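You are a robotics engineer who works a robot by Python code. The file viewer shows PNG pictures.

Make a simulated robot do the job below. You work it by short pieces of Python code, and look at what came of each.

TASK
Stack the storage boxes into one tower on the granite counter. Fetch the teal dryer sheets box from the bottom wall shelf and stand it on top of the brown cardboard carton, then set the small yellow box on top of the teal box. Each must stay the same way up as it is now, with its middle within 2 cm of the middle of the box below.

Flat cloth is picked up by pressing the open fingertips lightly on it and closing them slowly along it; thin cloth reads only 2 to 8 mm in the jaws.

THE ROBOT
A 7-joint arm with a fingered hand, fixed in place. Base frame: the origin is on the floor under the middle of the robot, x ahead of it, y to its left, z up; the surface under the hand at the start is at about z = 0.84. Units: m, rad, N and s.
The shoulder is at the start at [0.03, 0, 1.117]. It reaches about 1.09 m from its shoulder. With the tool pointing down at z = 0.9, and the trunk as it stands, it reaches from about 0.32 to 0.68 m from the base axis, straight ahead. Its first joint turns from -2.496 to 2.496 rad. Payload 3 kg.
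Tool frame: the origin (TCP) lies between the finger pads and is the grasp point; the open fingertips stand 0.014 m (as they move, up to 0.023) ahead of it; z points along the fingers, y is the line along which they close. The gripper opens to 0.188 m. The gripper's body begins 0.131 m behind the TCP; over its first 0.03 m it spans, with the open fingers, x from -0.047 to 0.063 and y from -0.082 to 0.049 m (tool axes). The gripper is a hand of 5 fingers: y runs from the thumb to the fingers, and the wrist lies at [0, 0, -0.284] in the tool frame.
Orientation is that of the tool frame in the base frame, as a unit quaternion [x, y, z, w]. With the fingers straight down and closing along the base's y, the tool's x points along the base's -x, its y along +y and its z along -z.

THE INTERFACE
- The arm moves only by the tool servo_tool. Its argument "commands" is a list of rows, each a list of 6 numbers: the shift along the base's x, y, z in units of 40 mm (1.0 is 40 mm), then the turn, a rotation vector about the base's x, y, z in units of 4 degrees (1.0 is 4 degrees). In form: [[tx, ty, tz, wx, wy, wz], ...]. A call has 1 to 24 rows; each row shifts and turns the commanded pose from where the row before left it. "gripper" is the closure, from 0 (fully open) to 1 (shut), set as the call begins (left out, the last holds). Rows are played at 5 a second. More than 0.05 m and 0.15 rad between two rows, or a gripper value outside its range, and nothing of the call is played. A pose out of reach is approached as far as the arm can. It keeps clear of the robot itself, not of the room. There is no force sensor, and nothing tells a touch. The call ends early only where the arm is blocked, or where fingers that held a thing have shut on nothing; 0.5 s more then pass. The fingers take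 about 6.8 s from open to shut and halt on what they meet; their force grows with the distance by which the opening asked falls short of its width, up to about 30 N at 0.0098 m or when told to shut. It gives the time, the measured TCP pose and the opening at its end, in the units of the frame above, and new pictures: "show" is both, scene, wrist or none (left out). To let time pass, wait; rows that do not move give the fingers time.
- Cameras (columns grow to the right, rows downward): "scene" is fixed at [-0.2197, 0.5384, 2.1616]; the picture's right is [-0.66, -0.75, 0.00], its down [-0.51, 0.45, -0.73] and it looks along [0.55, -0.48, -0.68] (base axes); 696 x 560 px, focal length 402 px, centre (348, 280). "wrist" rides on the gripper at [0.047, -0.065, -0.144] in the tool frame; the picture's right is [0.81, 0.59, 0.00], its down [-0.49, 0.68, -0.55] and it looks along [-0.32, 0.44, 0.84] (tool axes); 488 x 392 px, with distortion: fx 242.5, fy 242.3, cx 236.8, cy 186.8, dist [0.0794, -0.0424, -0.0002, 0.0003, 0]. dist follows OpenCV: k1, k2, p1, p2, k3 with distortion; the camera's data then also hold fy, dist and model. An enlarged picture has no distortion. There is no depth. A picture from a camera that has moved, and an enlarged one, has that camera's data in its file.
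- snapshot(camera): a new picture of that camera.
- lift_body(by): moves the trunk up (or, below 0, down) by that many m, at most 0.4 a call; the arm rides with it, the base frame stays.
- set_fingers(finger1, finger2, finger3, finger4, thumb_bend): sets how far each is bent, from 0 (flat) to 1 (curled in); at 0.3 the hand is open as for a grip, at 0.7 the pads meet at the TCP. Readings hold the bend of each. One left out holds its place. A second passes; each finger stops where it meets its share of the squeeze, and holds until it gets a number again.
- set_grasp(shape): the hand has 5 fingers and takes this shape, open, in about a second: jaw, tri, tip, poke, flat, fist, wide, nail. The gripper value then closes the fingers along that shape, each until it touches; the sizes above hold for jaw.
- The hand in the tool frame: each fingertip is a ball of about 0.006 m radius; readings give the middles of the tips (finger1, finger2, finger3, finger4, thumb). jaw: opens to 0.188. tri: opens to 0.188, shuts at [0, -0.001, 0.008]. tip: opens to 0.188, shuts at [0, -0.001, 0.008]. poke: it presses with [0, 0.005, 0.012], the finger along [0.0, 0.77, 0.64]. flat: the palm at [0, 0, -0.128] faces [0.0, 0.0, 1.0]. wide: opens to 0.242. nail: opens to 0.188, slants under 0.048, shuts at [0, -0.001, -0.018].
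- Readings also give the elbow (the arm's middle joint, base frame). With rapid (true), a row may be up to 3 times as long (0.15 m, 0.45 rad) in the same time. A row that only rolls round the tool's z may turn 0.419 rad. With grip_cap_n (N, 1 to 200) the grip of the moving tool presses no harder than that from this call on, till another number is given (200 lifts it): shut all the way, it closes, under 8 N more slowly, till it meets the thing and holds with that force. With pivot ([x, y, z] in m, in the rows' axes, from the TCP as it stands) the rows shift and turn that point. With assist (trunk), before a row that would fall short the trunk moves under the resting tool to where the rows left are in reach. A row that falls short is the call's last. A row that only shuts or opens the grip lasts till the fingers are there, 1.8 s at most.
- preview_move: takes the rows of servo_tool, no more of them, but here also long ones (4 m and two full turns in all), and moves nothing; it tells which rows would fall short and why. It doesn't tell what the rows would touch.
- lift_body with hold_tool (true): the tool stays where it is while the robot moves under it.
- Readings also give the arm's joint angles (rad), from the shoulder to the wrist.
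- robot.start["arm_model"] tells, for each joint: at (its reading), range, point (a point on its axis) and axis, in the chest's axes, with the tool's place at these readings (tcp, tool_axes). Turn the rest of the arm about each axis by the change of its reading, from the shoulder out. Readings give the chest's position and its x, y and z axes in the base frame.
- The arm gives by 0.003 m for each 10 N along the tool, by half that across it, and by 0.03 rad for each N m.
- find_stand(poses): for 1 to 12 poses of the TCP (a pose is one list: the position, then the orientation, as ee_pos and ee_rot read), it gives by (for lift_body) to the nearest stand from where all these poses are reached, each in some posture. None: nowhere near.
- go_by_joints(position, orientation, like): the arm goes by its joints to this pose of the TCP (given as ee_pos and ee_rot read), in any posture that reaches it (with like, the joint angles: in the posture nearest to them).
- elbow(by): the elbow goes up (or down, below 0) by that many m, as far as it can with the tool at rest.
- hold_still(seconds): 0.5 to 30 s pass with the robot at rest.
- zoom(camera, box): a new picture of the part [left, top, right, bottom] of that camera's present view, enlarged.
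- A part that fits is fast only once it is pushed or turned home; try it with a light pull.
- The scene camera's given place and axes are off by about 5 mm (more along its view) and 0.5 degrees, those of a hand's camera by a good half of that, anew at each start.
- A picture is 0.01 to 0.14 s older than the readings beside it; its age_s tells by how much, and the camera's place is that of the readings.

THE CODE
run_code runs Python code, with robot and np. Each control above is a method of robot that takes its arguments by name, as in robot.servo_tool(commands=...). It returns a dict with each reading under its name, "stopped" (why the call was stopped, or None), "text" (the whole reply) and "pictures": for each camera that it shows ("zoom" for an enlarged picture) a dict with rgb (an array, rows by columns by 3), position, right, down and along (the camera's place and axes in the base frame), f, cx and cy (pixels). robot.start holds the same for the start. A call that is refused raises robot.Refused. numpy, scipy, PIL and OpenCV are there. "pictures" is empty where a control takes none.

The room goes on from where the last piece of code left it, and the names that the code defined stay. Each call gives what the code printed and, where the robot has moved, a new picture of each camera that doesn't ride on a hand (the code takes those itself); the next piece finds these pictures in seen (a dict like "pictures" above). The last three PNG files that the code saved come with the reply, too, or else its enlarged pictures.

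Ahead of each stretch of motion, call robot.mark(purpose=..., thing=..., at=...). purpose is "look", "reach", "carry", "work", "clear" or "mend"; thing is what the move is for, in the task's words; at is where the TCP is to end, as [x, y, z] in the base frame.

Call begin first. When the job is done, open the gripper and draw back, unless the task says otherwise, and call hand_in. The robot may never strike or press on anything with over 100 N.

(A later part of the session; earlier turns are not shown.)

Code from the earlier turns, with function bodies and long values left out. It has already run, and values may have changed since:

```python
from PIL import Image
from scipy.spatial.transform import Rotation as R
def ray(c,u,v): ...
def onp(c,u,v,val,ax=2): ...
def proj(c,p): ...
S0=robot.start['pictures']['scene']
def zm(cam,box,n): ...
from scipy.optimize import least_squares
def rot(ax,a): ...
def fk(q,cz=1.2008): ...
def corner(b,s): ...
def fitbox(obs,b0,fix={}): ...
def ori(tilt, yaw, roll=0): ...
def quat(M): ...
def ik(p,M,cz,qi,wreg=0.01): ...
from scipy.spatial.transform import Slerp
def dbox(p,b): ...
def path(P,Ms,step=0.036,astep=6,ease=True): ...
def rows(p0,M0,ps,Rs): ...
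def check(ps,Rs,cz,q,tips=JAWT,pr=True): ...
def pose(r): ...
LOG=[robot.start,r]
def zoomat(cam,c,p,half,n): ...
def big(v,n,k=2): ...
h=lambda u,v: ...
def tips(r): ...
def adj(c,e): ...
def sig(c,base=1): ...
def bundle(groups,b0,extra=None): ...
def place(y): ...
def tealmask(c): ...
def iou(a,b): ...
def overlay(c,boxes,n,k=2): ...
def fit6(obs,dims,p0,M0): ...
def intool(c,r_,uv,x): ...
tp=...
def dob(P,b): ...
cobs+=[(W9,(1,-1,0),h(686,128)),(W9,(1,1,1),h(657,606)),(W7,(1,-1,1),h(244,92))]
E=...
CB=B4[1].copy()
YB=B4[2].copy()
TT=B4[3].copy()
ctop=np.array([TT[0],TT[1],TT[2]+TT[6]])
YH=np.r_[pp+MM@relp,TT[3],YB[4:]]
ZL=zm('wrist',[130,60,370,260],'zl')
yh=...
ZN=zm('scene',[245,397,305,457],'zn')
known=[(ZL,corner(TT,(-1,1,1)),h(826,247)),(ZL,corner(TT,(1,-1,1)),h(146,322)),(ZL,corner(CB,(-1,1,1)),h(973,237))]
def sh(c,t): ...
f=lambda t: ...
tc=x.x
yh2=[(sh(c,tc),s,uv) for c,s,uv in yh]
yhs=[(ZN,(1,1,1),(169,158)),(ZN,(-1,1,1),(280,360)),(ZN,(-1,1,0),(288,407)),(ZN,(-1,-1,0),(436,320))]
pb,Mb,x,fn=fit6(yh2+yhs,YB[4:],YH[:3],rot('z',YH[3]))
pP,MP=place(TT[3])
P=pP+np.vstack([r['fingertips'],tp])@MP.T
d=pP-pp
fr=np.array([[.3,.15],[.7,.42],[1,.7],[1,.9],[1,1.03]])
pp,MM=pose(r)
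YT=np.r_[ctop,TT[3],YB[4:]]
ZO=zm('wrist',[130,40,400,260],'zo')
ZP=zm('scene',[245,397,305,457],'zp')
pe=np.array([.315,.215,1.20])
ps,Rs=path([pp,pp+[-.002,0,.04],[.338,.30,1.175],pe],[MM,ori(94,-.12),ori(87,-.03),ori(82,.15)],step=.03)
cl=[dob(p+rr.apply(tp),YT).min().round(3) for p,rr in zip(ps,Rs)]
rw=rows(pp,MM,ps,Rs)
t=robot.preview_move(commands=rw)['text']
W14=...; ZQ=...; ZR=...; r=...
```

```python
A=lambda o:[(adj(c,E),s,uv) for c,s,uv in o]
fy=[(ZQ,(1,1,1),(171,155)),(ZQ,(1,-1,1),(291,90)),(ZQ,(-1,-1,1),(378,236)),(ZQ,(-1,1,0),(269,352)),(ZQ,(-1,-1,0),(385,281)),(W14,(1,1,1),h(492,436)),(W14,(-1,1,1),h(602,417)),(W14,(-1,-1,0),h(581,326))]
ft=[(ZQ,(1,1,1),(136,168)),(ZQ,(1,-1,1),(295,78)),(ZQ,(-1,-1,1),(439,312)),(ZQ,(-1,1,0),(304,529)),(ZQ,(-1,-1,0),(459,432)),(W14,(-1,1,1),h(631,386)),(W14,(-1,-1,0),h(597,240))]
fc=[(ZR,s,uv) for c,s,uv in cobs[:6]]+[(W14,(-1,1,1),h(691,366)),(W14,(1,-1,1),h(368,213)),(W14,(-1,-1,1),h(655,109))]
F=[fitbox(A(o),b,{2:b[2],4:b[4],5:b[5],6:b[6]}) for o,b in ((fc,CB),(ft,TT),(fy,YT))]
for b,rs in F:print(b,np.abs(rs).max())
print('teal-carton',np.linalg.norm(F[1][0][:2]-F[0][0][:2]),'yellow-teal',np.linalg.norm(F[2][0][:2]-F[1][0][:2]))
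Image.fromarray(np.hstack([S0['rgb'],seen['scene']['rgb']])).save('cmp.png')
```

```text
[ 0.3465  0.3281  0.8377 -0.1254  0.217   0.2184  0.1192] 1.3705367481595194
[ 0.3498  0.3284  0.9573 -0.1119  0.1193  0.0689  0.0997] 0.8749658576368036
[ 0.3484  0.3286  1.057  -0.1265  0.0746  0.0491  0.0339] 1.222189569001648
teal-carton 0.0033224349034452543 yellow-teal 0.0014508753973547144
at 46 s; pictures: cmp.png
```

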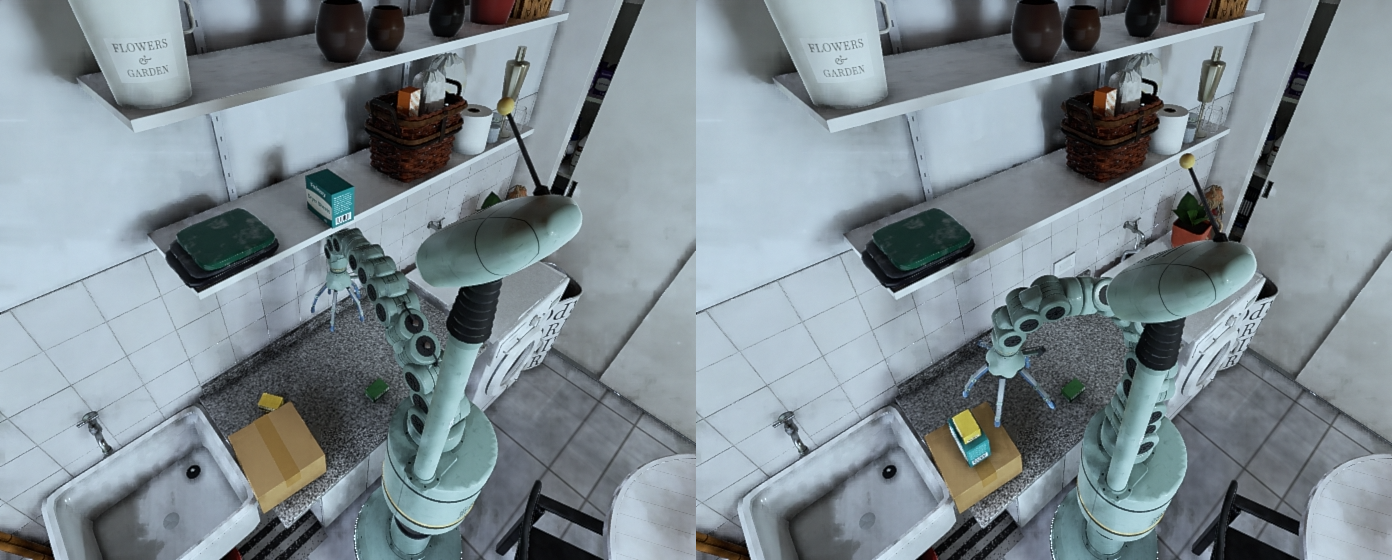

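Request:
hand_in()

```text
Handed in.
```

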